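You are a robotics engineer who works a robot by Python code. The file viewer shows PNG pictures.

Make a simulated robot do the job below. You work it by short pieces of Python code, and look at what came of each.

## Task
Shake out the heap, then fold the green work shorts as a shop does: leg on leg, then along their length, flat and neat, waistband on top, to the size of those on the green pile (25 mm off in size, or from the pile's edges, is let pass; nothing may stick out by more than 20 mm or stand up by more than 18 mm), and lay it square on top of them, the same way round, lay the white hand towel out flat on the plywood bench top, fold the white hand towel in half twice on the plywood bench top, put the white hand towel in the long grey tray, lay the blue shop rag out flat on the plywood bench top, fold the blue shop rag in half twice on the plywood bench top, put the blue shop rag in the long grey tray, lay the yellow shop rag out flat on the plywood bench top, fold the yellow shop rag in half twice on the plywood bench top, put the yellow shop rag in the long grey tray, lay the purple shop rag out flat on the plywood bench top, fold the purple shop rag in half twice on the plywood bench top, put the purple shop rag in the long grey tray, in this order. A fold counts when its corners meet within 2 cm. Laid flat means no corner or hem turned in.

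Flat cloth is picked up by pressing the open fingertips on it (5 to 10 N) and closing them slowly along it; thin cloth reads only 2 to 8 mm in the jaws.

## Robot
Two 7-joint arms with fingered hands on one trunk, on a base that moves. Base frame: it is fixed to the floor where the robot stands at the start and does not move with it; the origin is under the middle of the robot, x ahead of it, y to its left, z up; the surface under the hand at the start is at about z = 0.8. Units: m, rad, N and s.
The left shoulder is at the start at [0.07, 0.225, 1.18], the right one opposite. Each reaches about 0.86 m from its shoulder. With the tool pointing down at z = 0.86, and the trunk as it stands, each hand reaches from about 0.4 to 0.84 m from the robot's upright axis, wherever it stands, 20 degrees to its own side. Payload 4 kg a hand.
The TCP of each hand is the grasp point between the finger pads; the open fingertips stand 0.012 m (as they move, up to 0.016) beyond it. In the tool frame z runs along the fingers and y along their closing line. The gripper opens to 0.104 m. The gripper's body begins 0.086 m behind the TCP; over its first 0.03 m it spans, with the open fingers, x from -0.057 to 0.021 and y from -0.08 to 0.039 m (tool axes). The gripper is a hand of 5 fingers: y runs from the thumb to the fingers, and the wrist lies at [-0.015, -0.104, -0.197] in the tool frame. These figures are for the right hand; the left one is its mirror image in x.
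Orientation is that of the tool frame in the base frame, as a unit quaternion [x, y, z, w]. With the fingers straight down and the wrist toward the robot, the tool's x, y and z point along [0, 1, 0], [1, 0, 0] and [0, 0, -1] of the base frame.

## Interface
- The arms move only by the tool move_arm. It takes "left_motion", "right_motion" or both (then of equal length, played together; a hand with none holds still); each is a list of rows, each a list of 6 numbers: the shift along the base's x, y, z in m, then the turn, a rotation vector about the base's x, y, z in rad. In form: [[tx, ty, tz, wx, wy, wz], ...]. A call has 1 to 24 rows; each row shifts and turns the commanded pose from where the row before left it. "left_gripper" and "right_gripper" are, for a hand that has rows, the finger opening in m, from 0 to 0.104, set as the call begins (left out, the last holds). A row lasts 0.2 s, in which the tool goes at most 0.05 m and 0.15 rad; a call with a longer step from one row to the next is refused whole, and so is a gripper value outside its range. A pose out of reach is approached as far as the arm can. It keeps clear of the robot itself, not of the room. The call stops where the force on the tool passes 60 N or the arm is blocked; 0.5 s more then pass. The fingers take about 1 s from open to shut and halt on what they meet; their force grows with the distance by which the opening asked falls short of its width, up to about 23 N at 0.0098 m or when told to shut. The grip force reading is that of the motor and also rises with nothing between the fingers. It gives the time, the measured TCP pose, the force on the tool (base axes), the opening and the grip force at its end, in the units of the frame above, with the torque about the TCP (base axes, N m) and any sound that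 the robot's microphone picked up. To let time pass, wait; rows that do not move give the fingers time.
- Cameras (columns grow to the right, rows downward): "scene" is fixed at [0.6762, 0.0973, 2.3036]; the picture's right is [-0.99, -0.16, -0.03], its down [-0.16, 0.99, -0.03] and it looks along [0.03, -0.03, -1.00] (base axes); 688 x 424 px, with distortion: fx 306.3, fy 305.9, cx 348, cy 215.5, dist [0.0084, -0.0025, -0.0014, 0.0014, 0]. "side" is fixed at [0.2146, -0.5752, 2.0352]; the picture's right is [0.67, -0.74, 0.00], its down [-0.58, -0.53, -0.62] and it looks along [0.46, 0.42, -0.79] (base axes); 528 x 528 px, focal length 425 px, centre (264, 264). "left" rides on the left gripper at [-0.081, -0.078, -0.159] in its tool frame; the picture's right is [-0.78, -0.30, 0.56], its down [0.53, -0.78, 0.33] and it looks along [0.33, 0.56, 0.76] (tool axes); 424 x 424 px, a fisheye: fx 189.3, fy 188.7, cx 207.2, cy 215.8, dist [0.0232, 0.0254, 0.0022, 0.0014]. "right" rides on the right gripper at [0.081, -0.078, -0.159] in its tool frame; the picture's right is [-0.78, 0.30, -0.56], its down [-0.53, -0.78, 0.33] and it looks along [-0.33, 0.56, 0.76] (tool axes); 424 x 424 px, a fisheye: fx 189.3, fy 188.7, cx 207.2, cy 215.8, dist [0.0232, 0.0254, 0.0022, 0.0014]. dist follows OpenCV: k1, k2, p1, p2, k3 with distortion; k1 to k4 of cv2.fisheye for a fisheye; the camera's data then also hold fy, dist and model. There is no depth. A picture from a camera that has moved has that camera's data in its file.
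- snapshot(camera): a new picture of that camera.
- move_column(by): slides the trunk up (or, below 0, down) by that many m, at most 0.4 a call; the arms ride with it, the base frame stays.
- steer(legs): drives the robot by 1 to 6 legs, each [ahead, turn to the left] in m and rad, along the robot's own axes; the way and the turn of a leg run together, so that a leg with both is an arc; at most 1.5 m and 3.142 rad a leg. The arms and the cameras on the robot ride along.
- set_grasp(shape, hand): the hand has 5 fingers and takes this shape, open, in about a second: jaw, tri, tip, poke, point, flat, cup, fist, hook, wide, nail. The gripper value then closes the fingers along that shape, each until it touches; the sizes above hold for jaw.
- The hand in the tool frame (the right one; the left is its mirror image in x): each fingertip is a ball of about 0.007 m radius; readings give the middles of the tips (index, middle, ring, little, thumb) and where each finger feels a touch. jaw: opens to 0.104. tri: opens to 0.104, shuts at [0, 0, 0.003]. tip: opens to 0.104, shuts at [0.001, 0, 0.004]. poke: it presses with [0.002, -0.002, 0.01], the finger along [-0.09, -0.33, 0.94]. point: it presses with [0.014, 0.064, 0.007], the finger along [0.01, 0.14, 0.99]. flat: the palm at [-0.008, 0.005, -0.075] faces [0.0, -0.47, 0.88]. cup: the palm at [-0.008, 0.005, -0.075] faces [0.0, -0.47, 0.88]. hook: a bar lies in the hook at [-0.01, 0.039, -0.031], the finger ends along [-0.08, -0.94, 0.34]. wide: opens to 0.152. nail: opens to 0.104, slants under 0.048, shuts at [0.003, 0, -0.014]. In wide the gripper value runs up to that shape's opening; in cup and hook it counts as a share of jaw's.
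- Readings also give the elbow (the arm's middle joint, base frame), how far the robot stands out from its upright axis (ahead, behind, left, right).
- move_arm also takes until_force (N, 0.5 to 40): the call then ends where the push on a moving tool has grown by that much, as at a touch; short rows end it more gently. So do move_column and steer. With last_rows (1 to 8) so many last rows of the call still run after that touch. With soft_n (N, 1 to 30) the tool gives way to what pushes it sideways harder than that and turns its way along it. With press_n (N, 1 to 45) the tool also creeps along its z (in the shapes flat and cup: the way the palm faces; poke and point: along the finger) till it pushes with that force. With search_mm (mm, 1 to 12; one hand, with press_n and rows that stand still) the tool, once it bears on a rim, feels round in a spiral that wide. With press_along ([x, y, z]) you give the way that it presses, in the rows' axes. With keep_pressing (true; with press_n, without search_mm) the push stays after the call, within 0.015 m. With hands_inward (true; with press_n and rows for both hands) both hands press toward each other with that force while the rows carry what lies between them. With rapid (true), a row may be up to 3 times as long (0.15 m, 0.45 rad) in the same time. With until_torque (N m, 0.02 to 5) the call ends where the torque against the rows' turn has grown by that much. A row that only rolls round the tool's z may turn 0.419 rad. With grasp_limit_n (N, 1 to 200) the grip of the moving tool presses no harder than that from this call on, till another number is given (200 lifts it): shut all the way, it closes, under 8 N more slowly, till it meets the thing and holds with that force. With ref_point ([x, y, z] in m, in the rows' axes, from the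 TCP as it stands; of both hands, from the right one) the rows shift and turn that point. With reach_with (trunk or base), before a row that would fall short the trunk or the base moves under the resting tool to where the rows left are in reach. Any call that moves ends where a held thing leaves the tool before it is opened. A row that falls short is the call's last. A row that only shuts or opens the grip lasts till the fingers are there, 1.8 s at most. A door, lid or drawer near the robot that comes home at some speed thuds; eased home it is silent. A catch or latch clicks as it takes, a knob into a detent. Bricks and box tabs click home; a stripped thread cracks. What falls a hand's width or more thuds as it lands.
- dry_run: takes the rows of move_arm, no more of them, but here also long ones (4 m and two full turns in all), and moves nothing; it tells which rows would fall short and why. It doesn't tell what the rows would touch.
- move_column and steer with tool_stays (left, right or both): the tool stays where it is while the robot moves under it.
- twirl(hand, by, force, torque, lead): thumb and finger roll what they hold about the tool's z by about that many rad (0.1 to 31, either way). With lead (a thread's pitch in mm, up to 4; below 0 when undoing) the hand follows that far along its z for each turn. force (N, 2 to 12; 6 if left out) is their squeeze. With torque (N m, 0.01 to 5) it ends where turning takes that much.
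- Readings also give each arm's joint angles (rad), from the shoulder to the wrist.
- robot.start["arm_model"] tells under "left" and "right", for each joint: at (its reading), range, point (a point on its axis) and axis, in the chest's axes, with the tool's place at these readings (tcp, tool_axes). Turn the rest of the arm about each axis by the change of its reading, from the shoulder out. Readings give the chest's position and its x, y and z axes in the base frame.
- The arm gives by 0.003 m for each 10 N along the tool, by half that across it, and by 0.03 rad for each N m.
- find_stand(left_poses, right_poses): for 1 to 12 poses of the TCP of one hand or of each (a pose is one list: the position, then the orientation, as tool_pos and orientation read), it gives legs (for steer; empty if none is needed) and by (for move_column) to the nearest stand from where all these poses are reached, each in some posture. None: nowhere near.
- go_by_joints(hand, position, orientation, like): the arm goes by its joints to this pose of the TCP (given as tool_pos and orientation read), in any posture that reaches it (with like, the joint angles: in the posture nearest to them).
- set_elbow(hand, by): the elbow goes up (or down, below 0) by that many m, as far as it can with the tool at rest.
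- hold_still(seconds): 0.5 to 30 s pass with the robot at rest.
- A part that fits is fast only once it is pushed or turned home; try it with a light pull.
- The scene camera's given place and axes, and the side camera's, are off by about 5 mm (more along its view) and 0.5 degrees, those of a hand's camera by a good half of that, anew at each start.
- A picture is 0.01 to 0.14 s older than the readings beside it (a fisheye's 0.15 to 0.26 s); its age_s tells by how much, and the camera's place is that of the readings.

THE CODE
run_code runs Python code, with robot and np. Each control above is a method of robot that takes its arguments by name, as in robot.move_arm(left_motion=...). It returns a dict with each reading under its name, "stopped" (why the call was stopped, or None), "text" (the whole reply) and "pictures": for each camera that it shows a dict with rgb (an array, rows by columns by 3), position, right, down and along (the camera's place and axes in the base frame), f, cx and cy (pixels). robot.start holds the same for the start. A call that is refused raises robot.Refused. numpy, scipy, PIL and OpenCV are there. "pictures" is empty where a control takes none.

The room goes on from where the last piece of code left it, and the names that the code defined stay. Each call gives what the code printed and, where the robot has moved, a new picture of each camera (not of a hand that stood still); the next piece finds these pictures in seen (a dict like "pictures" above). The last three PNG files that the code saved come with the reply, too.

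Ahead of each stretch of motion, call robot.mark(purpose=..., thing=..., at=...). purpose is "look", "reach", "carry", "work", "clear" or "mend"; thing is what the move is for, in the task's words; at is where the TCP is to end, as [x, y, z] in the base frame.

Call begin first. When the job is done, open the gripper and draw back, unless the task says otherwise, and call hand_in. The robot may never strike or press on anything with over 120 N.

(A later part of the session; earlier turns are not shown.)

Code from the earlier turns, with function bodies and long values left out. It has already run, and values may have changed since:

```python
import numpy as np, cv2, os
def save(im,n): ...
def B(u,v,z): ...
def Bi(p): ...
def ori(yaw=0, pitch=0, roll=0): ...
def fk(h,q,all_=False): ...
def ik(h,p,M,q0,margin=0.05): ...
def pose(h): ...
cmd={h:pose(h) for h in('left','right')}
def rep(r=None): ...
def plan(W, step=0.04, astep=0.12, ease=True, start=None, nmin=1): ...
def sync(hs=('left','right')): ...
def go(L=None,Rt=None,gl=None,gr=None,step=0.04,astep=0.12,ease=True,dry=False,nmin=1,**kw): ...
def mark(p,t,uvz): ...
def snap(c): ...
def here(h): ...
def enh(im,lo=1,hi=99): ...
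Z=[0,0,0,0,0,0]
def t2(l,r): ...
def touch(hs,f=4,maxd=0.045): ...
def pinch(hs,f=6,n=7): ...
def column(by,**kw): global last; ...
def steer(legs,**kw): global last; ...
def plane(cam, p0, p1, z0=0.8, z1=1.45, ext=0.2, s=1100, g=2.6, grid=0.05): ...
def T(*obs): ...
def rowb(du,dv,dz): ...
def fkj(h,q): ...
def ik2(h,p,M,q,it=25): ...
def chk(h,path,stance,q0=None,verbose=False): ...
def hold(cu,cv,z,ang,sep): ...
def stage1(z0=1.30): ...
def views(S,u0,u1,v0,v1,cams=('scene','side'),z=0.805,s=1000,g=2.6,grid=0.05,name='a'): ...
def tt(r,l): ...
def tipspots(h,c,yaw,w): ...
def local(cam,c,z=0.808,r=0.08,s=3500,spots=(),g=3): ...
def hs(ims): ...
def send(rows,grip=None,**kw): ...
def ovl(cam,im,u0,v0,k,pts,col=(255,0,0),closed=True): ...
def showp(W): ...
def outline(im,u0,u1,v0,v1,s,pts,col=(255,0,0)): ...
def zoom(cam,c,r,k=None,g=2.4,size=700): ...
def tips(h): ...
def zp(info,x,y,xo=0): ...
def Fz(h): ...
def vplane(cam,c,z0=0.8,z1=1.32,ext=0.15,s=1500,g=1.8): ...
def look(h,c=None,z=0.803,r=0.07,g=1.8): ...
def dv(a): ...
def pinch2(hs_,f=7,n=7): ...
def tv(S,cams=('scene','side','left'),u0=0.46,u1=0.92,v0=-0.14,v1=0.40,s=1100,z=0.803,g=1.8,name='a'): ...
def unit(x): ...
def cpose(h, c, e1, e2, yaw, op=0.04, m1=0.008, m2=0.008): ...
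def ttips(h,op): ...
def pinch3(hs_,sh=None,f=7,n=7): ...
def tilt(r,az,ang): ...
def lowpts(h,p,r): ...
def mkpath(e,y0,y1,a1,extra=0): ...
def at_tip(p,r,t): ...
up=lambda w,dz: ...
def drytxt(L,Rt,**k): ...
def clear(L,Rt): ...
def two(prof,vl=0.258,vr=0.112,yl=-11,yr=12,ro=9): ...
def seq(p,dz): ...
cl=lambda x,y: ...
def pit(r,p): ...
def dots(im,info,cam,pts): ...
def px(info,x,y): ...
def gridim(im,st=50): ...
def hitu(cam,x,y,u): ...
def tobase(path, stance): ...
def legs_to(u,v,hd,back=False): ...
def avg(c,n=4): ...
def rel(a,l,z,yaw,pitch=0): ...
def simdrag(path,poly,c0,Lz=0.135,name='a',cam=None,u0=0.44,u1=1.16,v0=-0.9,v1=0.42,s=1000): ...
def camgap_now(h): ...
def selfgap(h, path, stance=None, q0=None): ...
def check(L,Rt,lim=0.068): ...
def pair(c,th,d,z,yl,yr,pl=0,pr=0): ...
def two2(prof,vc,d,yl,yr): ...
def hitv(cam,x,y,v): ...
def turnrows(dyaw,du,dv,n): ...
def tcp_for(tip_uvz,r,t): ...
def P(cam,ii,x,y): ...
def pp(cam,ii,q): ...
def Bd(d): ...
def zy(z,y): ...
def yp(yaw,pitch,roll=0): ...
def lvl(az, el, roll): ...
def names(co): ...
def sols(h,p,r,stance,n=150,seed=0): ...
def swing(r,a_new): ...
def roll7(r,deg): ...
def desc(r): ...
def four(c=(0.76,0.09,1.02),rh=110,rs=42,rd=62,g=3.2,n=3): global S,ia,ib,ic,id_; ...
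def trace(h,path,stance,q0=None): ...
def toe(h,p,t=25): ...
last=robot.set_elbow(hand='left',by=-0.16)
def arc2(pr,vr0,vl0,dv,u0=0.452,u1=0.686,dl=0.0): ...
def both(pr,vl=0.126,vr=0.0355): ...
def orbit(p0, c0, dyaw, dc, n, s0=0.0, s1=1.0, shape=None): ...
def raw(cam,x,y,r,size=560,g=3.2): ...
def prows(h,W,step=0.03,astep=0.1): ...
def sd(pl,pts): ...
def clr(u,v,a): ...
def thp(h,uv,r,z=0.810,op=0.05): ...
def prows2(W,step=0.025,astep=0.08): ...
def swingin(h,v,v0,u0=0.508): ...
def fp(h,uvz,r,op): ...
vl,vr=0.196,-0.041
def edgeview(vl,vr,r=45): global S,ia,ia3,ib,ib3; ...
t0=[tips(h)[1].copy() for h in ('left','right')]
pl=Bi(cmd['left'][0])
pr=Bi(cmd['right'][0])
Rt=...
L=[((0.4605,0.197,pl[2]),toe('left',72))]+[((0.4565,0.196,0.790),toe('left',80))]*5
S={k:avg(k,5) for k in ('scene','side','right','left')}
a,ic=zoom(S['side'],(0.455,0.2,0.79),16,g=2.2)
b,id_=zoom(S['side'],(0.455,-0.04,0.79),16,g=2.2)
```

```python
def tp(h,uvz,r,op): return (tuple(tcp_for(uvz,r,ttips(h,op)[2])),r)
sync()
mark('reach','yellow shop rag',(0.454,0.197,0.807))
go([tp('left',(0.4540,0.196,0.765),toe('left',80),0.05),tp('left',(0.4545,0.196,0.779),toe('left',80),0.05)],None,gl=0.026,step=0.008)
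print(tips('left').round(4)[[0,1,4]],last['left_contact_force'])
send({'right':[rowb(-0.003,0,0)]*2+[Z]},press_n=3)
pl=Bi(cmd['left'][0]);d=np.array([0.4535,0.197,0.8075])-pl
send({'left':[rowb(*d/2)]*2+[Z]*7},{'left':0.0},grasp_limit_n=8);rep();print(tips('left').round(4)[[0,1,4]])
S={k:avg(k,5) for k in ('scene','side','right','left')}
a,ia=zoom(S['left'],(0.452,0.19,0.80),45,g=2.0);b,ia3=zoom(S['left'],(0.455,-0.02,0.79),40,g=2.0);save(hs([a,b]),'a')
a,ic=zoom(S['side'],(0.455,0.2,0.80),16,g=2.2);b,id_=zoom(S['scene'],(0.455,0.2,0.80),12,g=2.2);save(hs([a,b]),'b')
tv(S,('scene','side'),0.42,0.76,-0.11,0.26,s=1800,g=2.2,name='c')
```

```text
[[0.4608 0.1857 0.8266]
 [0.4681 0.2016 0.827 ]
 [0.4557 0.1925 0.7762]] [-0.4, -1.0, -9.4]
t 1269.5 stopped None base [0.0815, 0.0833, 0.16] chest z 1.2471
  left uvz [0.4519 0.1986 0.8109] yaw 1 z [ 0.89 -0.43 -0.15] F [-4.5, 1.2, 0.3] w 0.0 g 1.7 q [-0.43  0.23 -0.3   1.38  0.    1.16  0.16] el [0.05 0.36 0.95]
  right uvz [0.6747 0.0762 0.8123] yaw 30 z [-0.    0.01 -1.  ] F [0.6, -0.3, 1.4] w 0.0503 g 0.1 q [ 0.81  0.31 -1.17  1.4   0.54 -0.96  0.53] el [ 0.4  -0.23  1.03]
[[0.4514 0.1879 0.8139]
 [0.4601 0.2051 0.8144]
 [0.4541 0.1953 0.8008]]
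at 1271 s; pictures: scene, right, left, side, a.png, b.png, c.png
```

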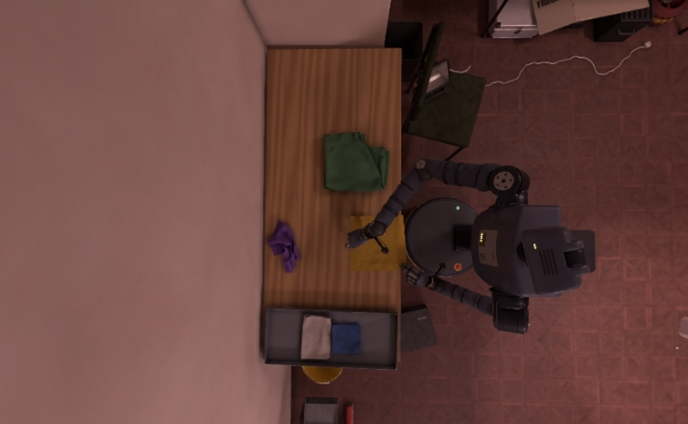

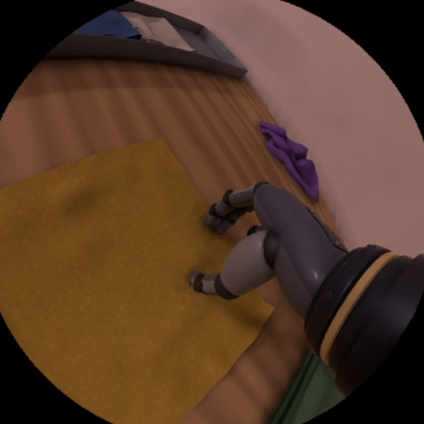

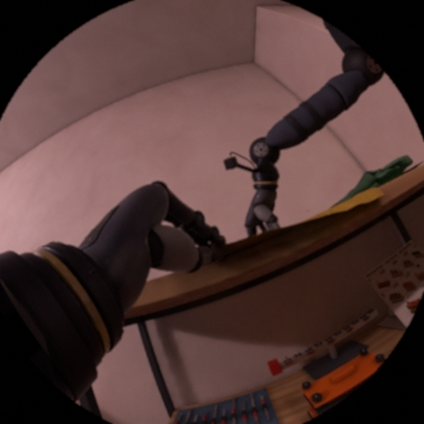

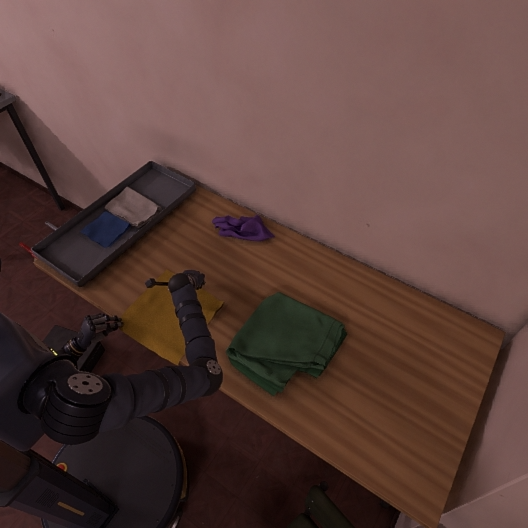

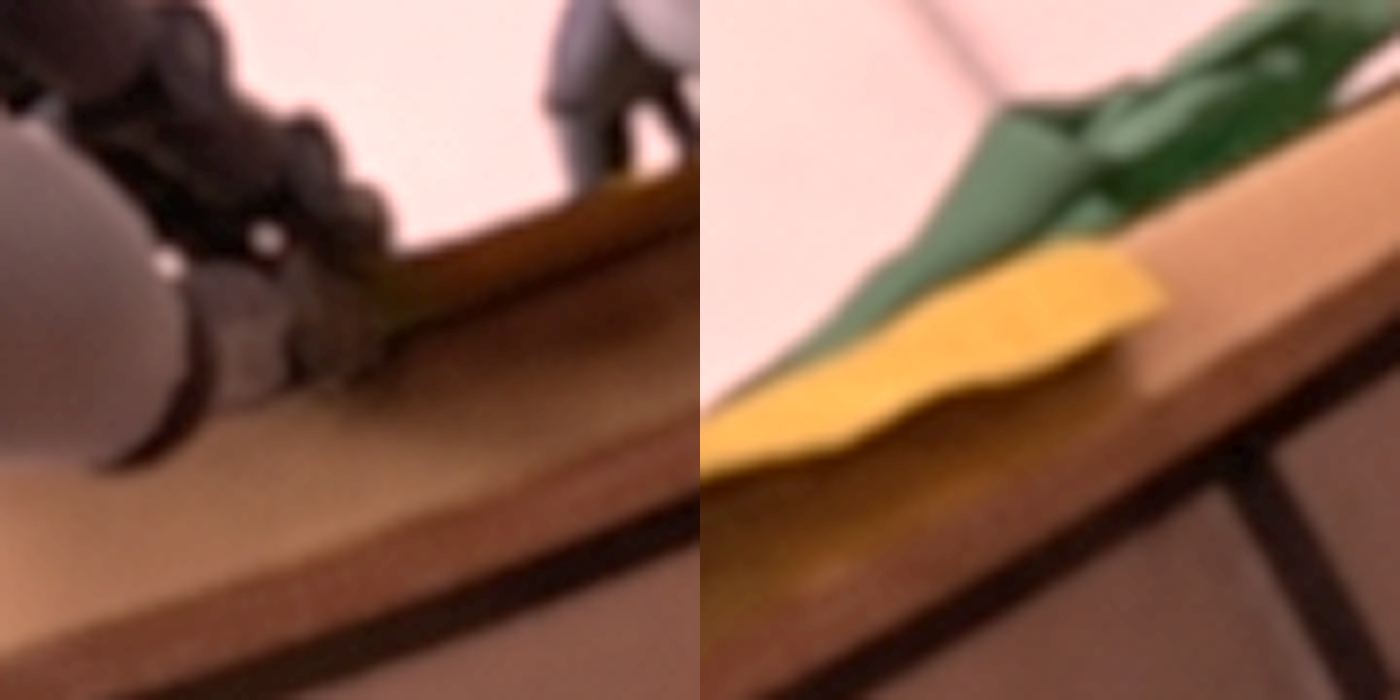

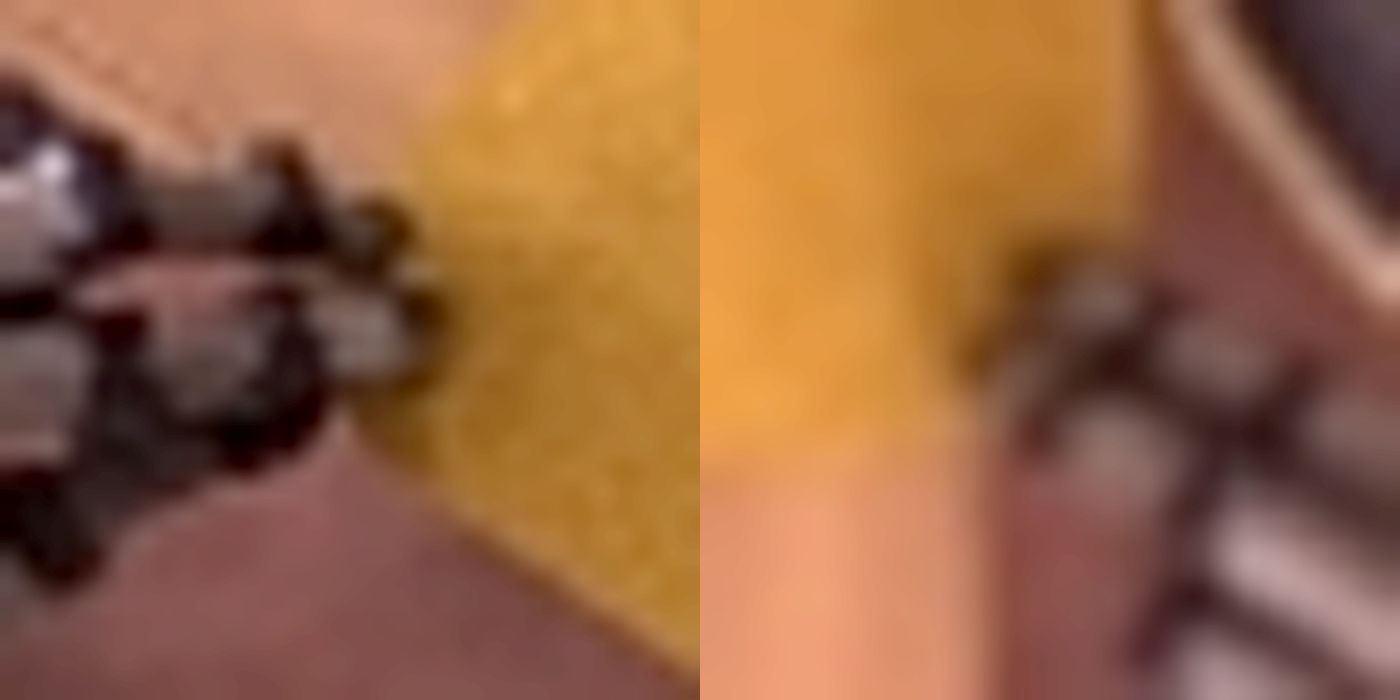

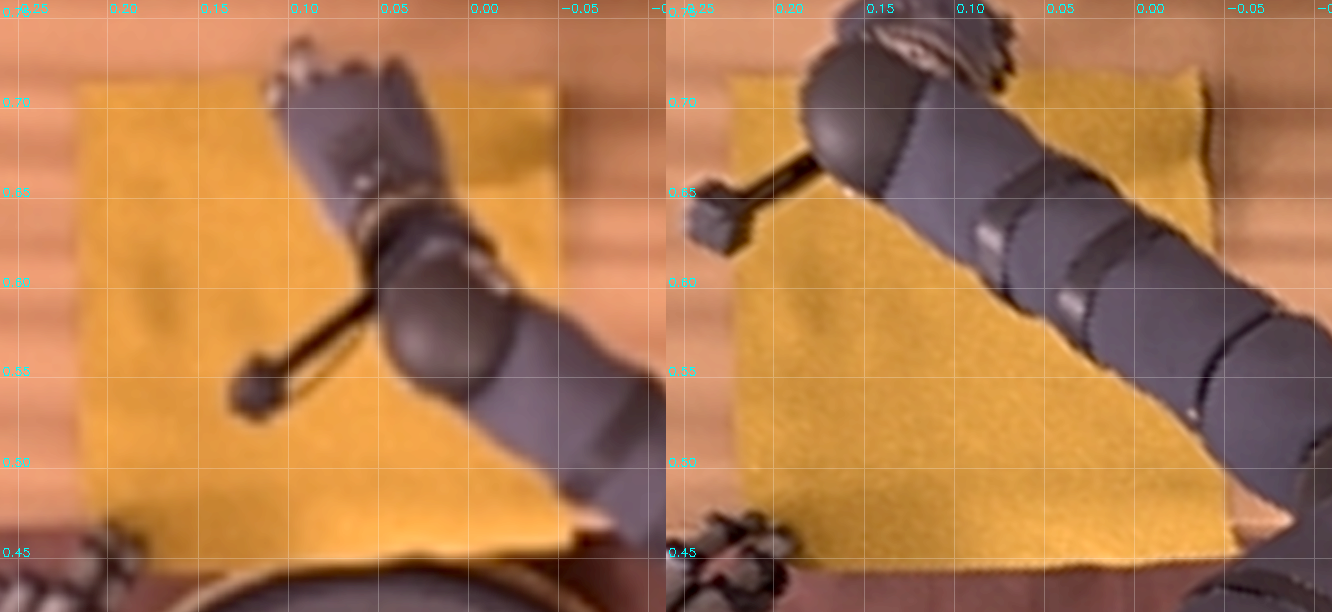

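```python
or0=ori(24,15)
Rt=[((0.672,0.072,0.835),ori(30)),((0.58,0.01,0.86),ori(26,10)),thp('right',(0.495,-0.034),or0,0.835),thp('right',(0.492,-0.034),or0,0.814)]
L=[((0.4505,0.198,0.811),toe('left',80))]*4
sync()
if check(L,Rt):
    mark('work','yellow shop rag',Rt[-1][0])
    go(L,Rt,step=0.03)
    send({'right':[Z]*5},press_n=2.5,press_along=[0,0,-1]);t0=tips('right')[4].copy();print(t0.round(4),Fz('right'))
    send({'right':[rowb(-0.003,0,0)]*3+[Z]},press_n=2.5,press_along=[0,0,-1]);print((tips('right')[4]-t0).round(4));rep()
S={k:avg(k,5) for k in ('scene','side','right','left')}
a,ib=zoom(S['right'],(0.455,-0.03,0.80),55,g=2.0);b,ia3=zoom(S['left'],(0.455,-0.02,0.79),40,g=2.0);save(hs([a,b]),'a')
a,ib3=zoom(S['right'],(0.455,0.19,0.81),35,g=2.0);save(a,'b')
```

```text
every row is in reach | left cam/forearm [0.107, 0.107, 0.107, 0.107] | right cam/forearm [0.107, 0.107, 0.107, 0.107] | hands 0.190
[ 0.491  -0.0355  0.8097] 2.8
[-0.0082  0.0013 -0.001 ]
t 1275.5 stopped None base [0.0816, 0.0833, 0.16] chest z 1.2461
  left uvz [0.4525 0.197  0.8103] yaw -2 z [ 0.89 -0.42 -0.16] F [-3.1, 0.0, 1.1] w 0.0 g 7.8 q [-0.44  0.22 -0.3   1.38  0.    1.15  0.15] el [0.04 0.36 0.95]
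  right uvz [ 0.5109 -0.0215  0.8202] yaw 24 z [ 0.23  0.1  -0.97] F [0.8, 0.1, 2.4] w 0.0497 g 0.2 q [ 0.27  0.78 -1.08  2.14 -0.13 -0.92  0.99] el [ 0.24 -0.37  1.01]
at 1275 s; pictures: scene, right, left, side, a.png, b.png
```

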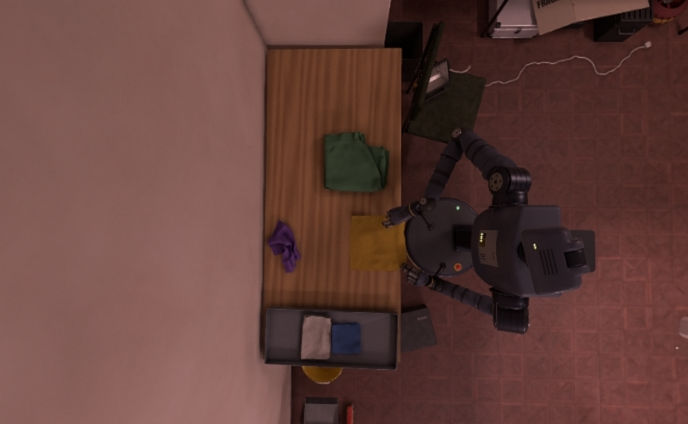

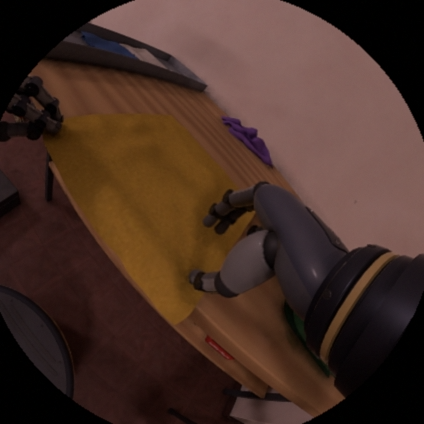

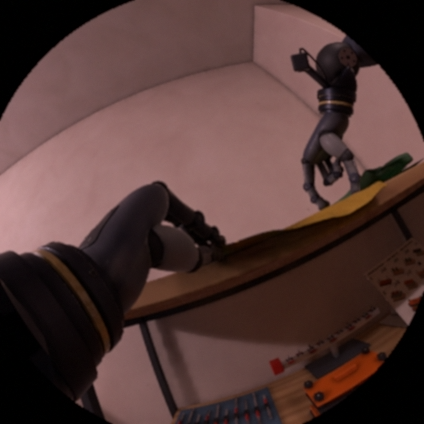

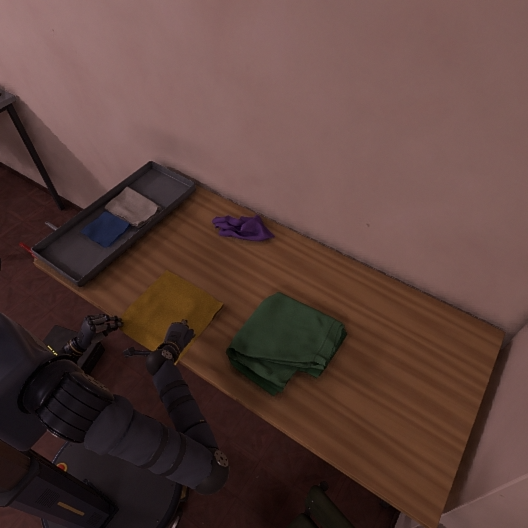

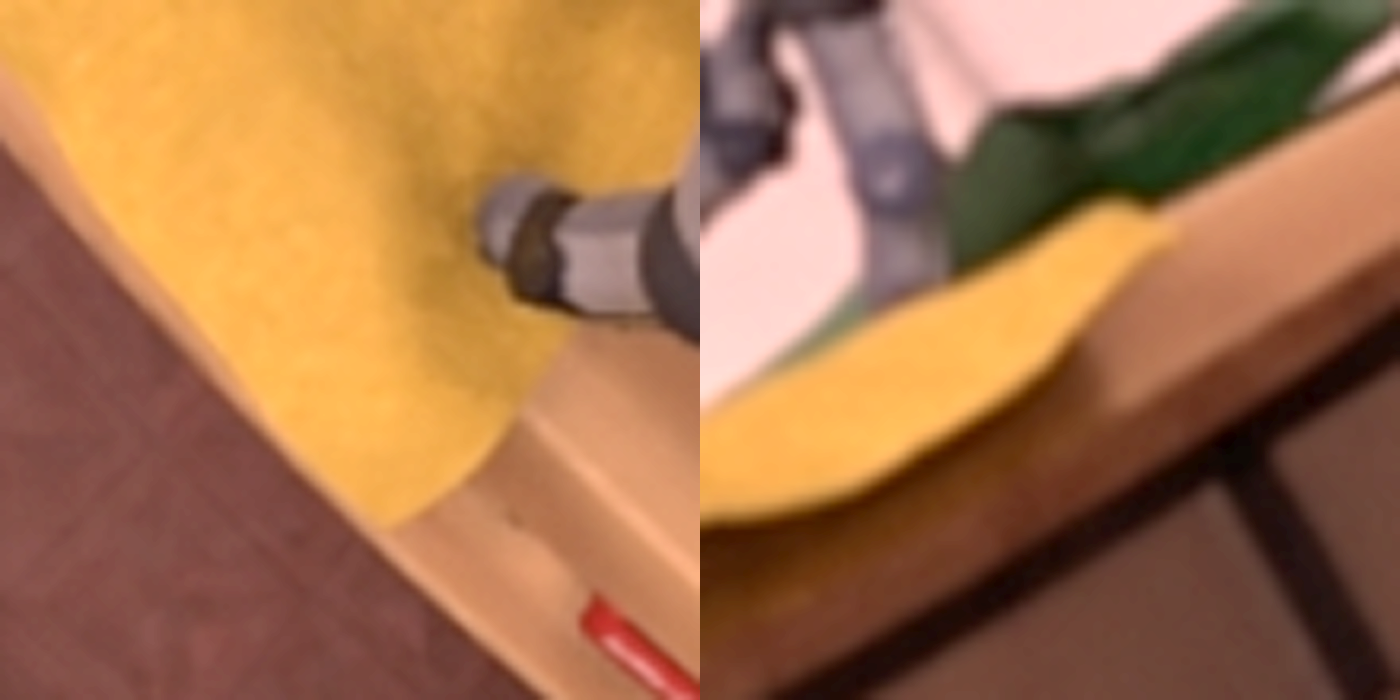

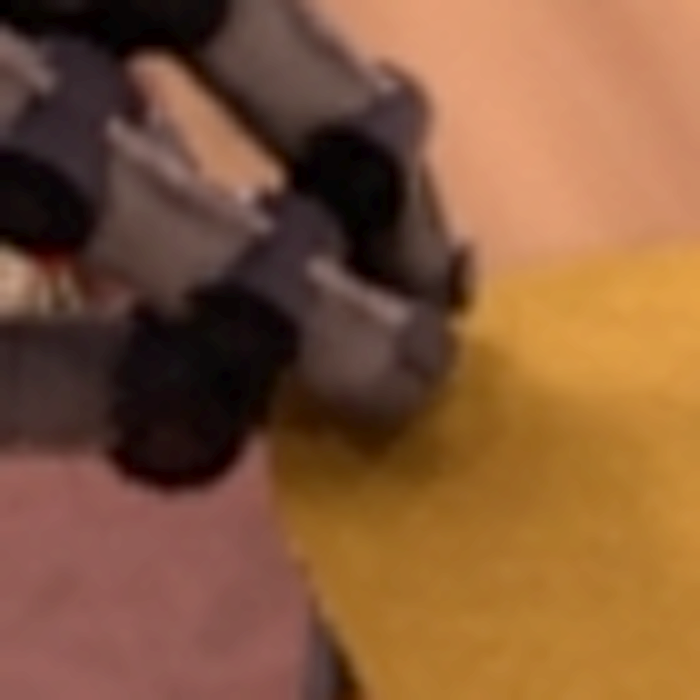

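```python
print('B',T(P(S['right'],ib,385,530),P(S['left'],ia3,485,228)))
sync();pr=Bi(cmd['right'][0]);vr=-0.041
Rt=[((pr[0]+0.001,pr[1],0.85),ori(24,15)),((0.447,vr-0.004,0.867),toe('right',42)),((0.41,vr-0.016,0.83),toe('right',70)),((0.422,vr-0.013,0.806),toe('right',80)),((0.44,vr-0.006,0.805),toe('right',80)),((0.4545,vr,0.806),toe('right',80))]
if check(None,Rt):
    mark('reach','yellow shop rag',(0.453,vr,0.809))
    go(None,Rt,gr=0.044,step=0.024,astep=0.13);rep();print(tips('right').round(4)[[0,1,4]])
edgeview(0.197,vr)
```

```text
B (array([ 0.4421, -0.0506,  0.795 ]), array([0.0016, 0.0016]))
every row is in reach | right cam/forearm [0.107, 0.107, 0.107, 0.107, 0.107, 0.107] | hands 0.184
t 1278.6 stopped None base [0.0815, 0.0833, 0.16] chest z 1.2463
  left uvz [0.4525 0.197  0.8103] yaw -2 z [ 0.89 -0.42 -0.16] F [-2.7, -0.5, 1.0] w 0.0 g 8.2 q [-0.44  0.22 -0.3   1.38  0.    1.16  0.15] el [0.04 0.36 0.95]
  right uvz [ 0.4548 -0.0394  0.8041] yaw -2 z [ 0.89  0.43 -0.16] F [0.6, -0.3, 0.4] w 0.0444 g 0.0 q [-0.08  0.56 -1.1   1.35 -2.35 -1.37  2.78] el [ 0.15 -0.32  0.96]
[[ 0.4599 -0.03    0.833 ]
 [ 0.4668 -0.0454  0.8311]
 [ 0.4522 -0.0379  0.7744]]
at 1279 s; pictures: scene, right, side, a.png, b.png
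```

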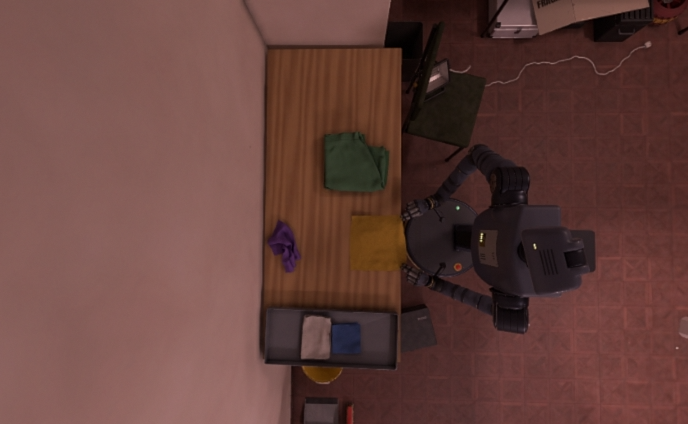

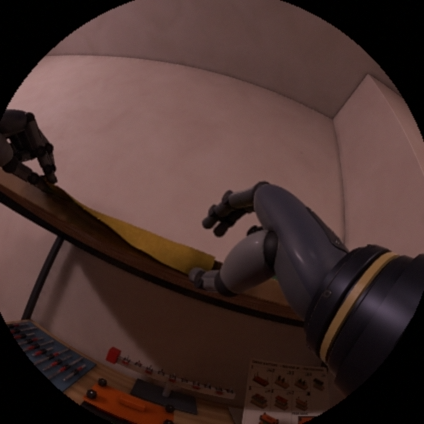

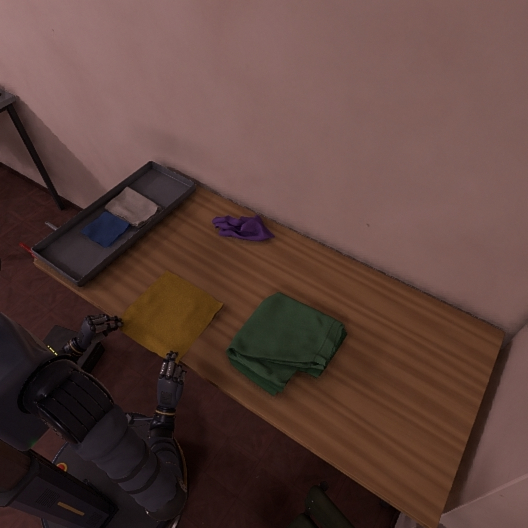

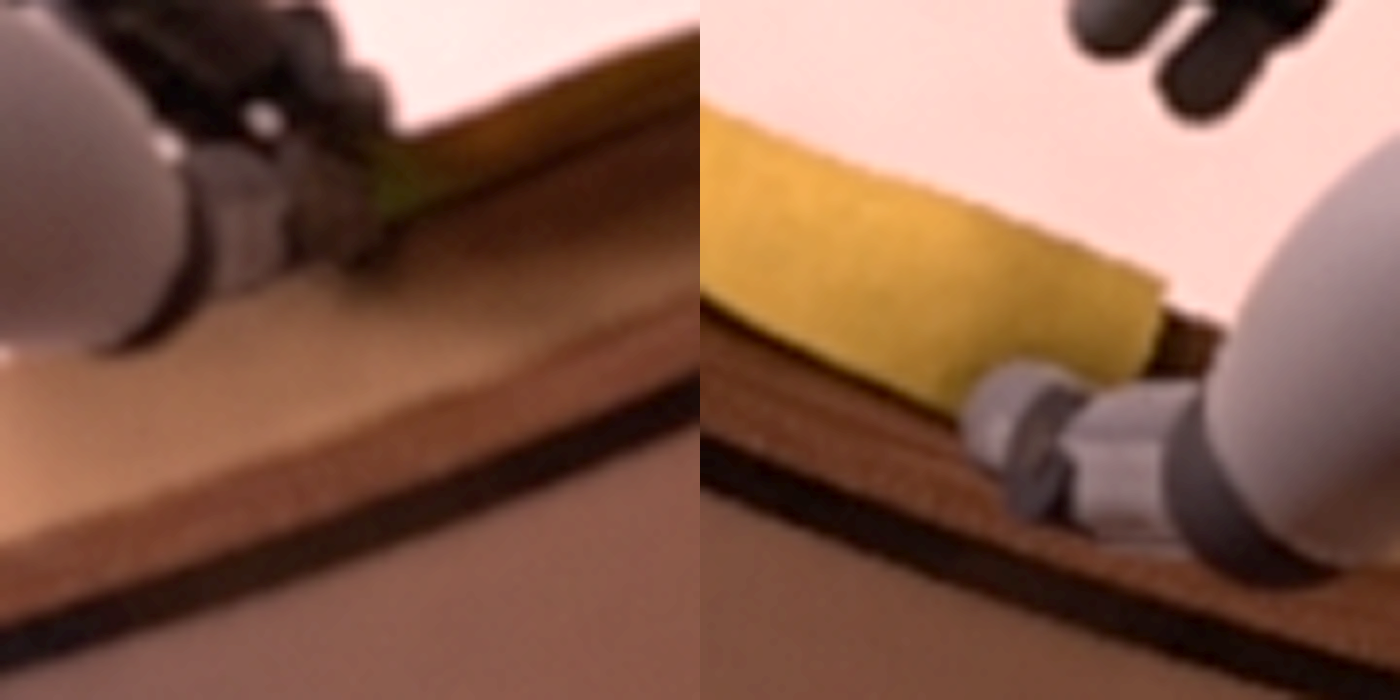

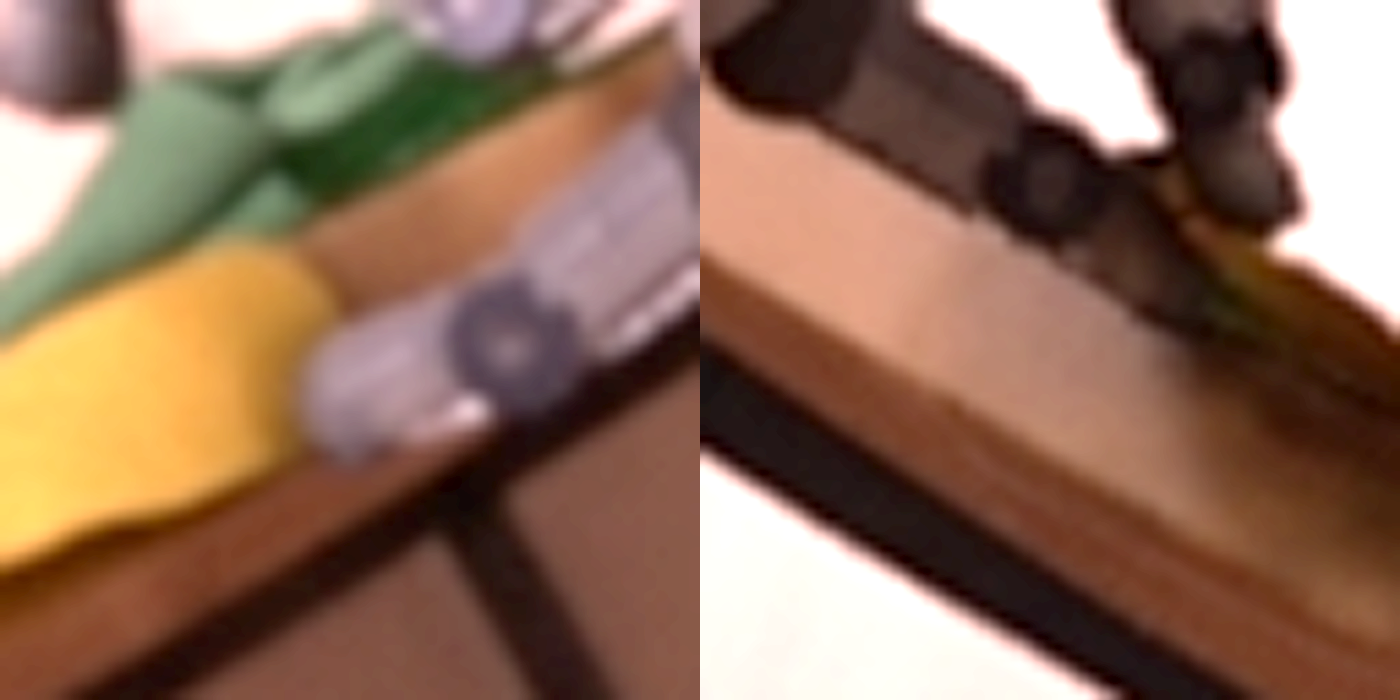

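```python
sync()
Rt=[((0.449,vr,0.795),toe('right',75)),fp('right',(0.473,vr,0.817),toe('right',66),0.038),fp('right',(0.478,vr,0.8125),toe('right',62),0.038)]
mark('mend','yellow shop rag',Rt[-1][0])
go(None,Rt,gr=0.038,step=0.008,astep=0.09)
send({'right':[Z]*4},press_n=2.5,press_along=[0,0,-1]);rep();print(tips('right').round(4)[[0,1,4]])
edgeview(0.197,vr)
```

```text
t 1281.2 stopped None base [0.0815, 0.0833, 0.16] chest z 1.2464
  left uvz [0.4525 0.197  0.8103] yaw -2 z [ 0.89 -0.42 -0.16] F [-3.0, 0.1, 2.0] w 0.0 g 8.4 q [-0.43  0.22 -0.3   1.38  0.    1.16  0.15] el [0.04 0.36 0.95]
  right uvz [ 0.4613 -0.0432  0.7892] yaw 0 z [ 0.8   0.42 -0.42] F [0.2, 0.0, -0.6] w 0.039 g 0.1 q [-0.13  0.67 -1.07  1.58 -2.12 -1.06  2.71] el [ 0.14 -0.35  0.98]
[[ 0.4729 -0.0329  0.8122]
 [ 0.4789 -0.0488  0.8093]
 [ 0.4507 -0.0419  0.7638]]
at 1281 s; pictures: scene, right, side, a.png, b.png
```

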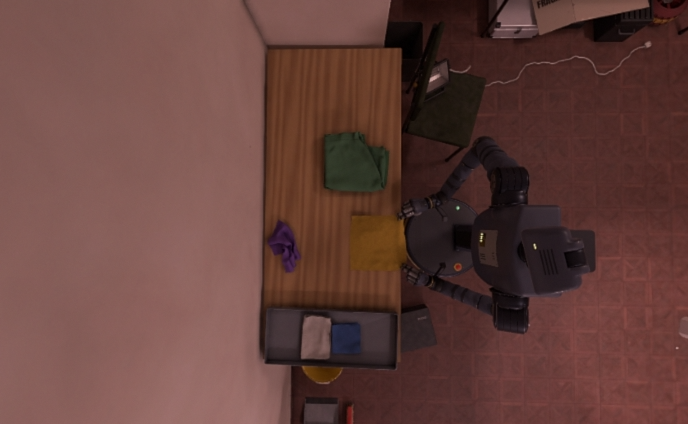

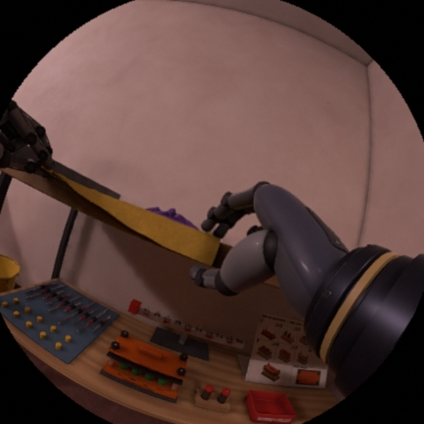

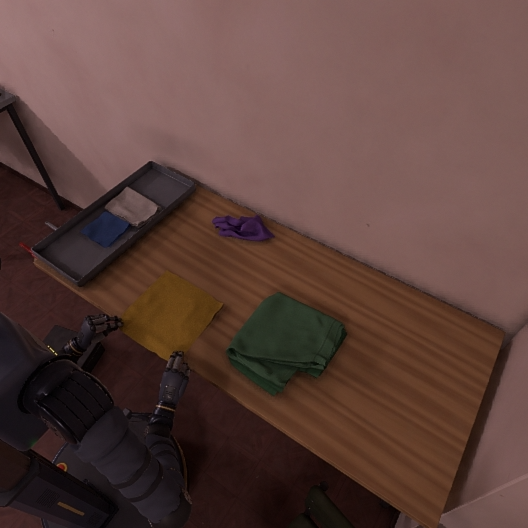

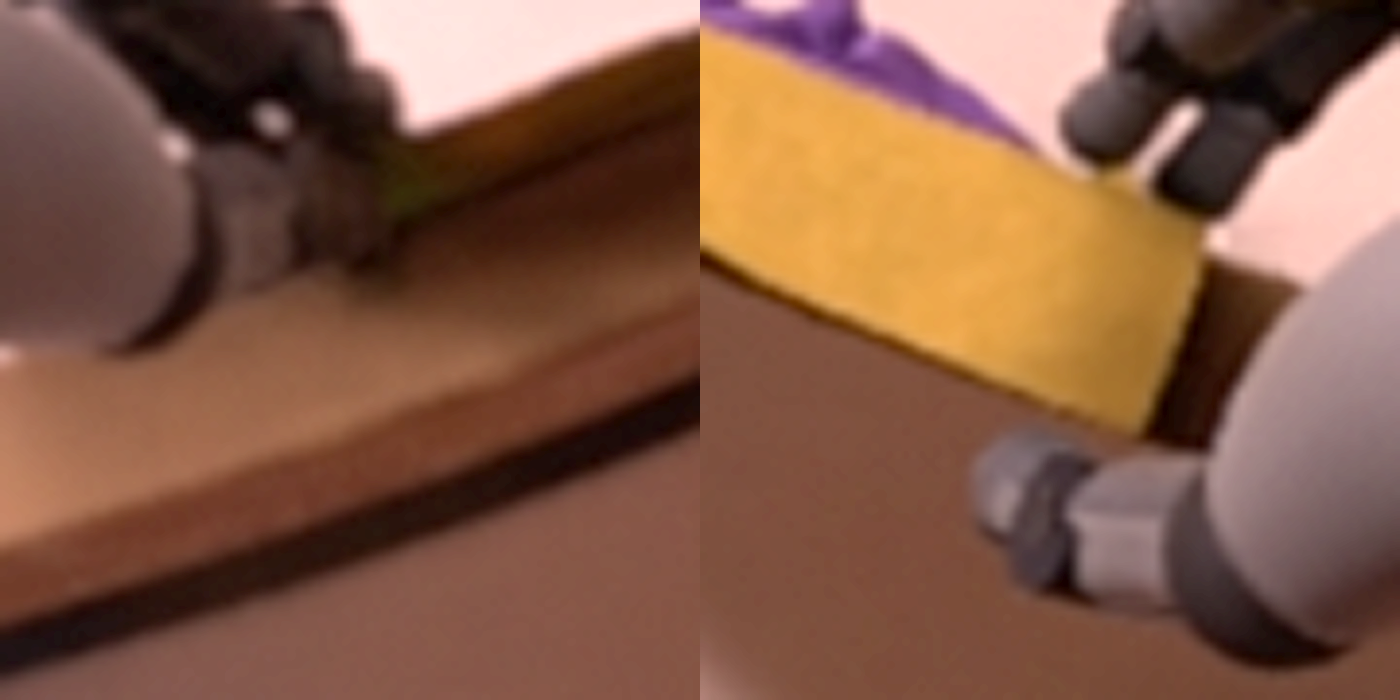

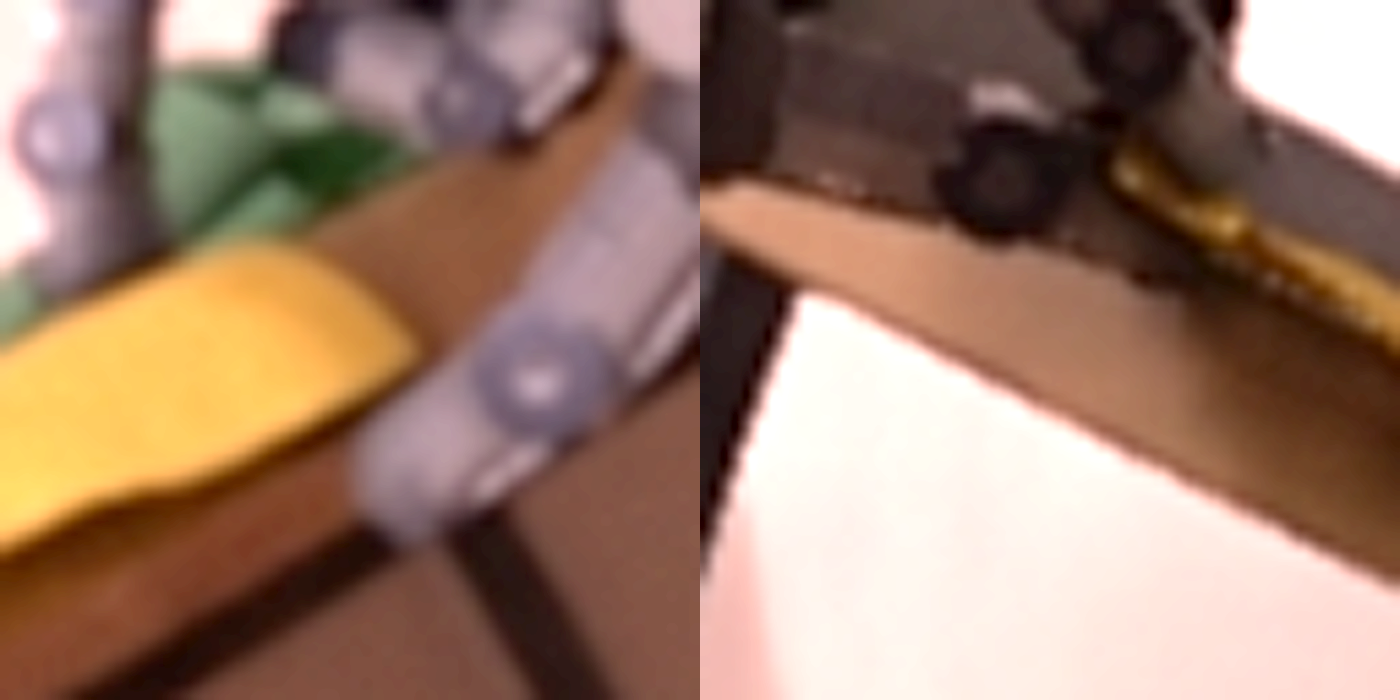

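```python
print('B',T(P(S['right'],ib,443,437),P(S['left'],ia3,418,352)))
send({'right':[Z,Z,rowb(0.002,0,0),rowb(0.002,0,0),Z]},press_n=2.5,press_along=[0,0,-1]);rep();print(tips('right').round(4)[[0,1,4]])
edgeview(0.197,vr)
```

```text
B (array([ 0.4568, -0.0557,  0.7798]), array([0.0016, 0.0016]))
t 1282.5 stopped None base [0.0815, 0.0833, 0.16] chest z 1.2464
  left uvz [0.4525 0.197  0.8103] yaw -2 z [ 0.89 -0.42 -0.16] F [-2.4, 0.4, 1.8] w 0.0 g 7.8 q [-0.43  0.22 -0.3   1.38  0.    1.16  0.15] el [0.04 0.36 0.95]
  right uvz [ 0.4658 -0.044   0.7862] yaw 0 z [ 0.8   0.42 -0.42] F [-0.7, -0.2, 1.3] w 0.0391 g 0.0 q [-0.12  0.66 -1.07  1.56 -2.12 -1.06  2.72] el [ 0.14 -0.34  0.98]
[[ 0.4773 -0.0337  0.8093]
 [ 0.4854 -0.0496  0.8071]
 [ 0.4552 -0.0427  0.7608]]
at 1283 s; pictures: scene, right, side, a.png, b.png
```

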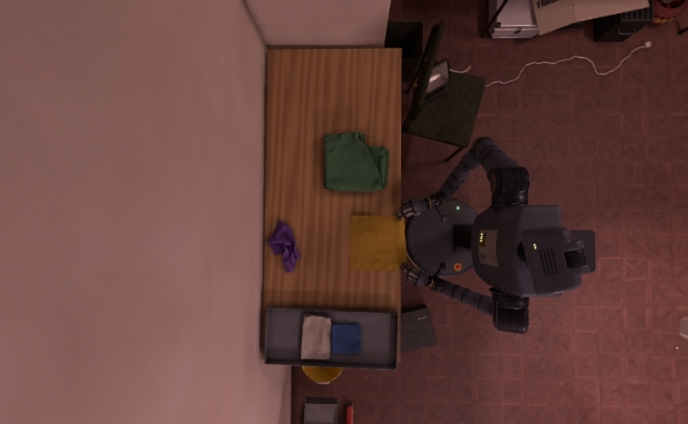

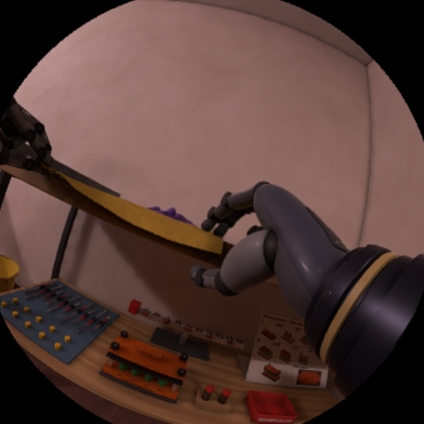

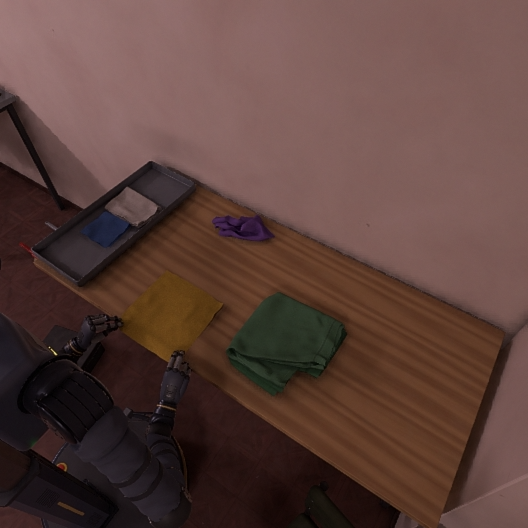

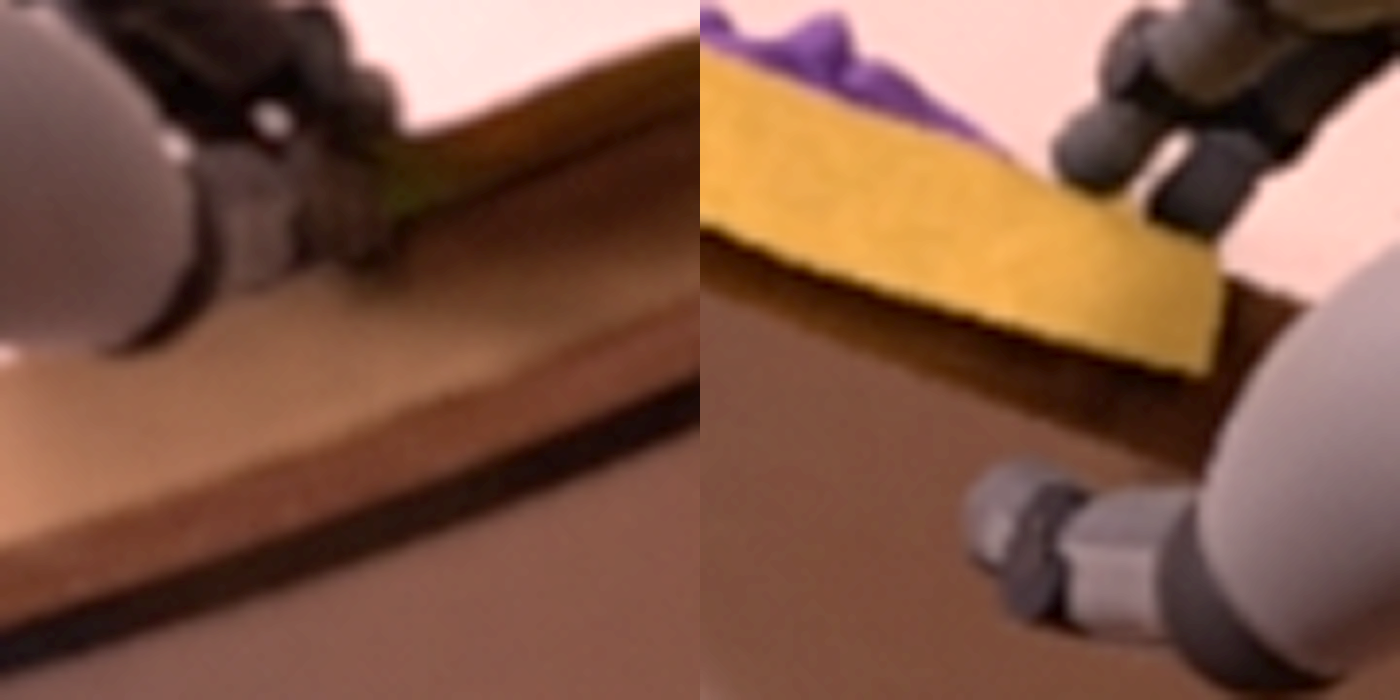

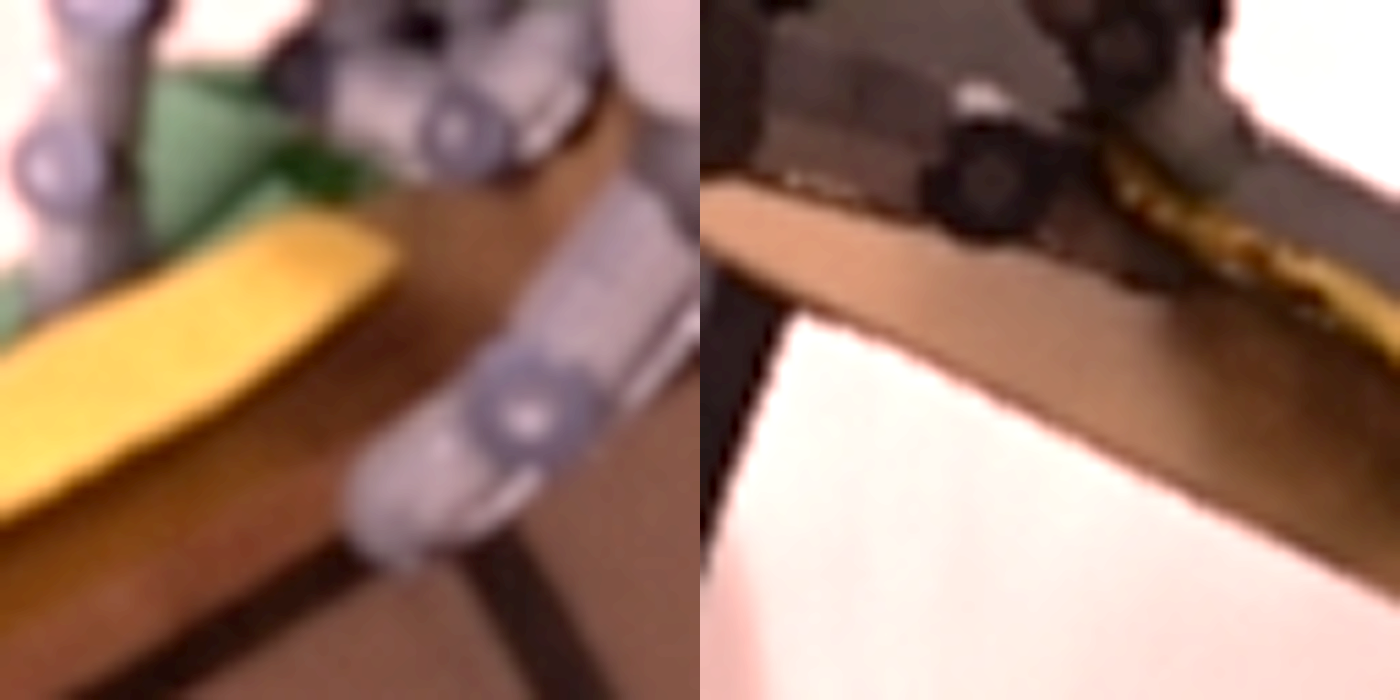

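```python
print('B',T(P(S['right'],ib,507,378),P(S['left'],ia3,402,255)))
sync();mark('reach','yellow shop rag',(0.453,vr,0.809))
go(None,[fp('right',(0.4813,vr,0.808),toe('right',53),0.038)],step=0.004,astep=0.08)
print(tips('right').round(4)[[0,1,4]],last['right_contact_force'])
go(None,[fp('right',(0.4765,vr,0.8085),toe('right',53),0.023)],gr=0.023,step=0.01,astep=0.08,grasp_limit_n=8)
print(tips('right').round(4)[[0,1,4]],last['right_contact_force'],last['right_width'])
edgeview(0.197,vr)
```

```text
B (array([ 0.453 , -0.0595,  0.7904]), array([0.0023, 0.0023]))
[[ 0.4787 -0.0314  0.8115]
 [ 0.4863 -0.0473  0.808 ]
 [ 0.4488 -0.0404  0.7674]] [1.0, -0.3, 3.2]
[[ 0.4743 -0.0308  0.8112]
 [ 0.484  -0.0468  0.8114]
 [ 0.452  -0.0398  0.7761]] [0.5, 0.6, -0.8] 0.0306
at 1285 s; pictures: scene, right, side, a.png, b.png
```

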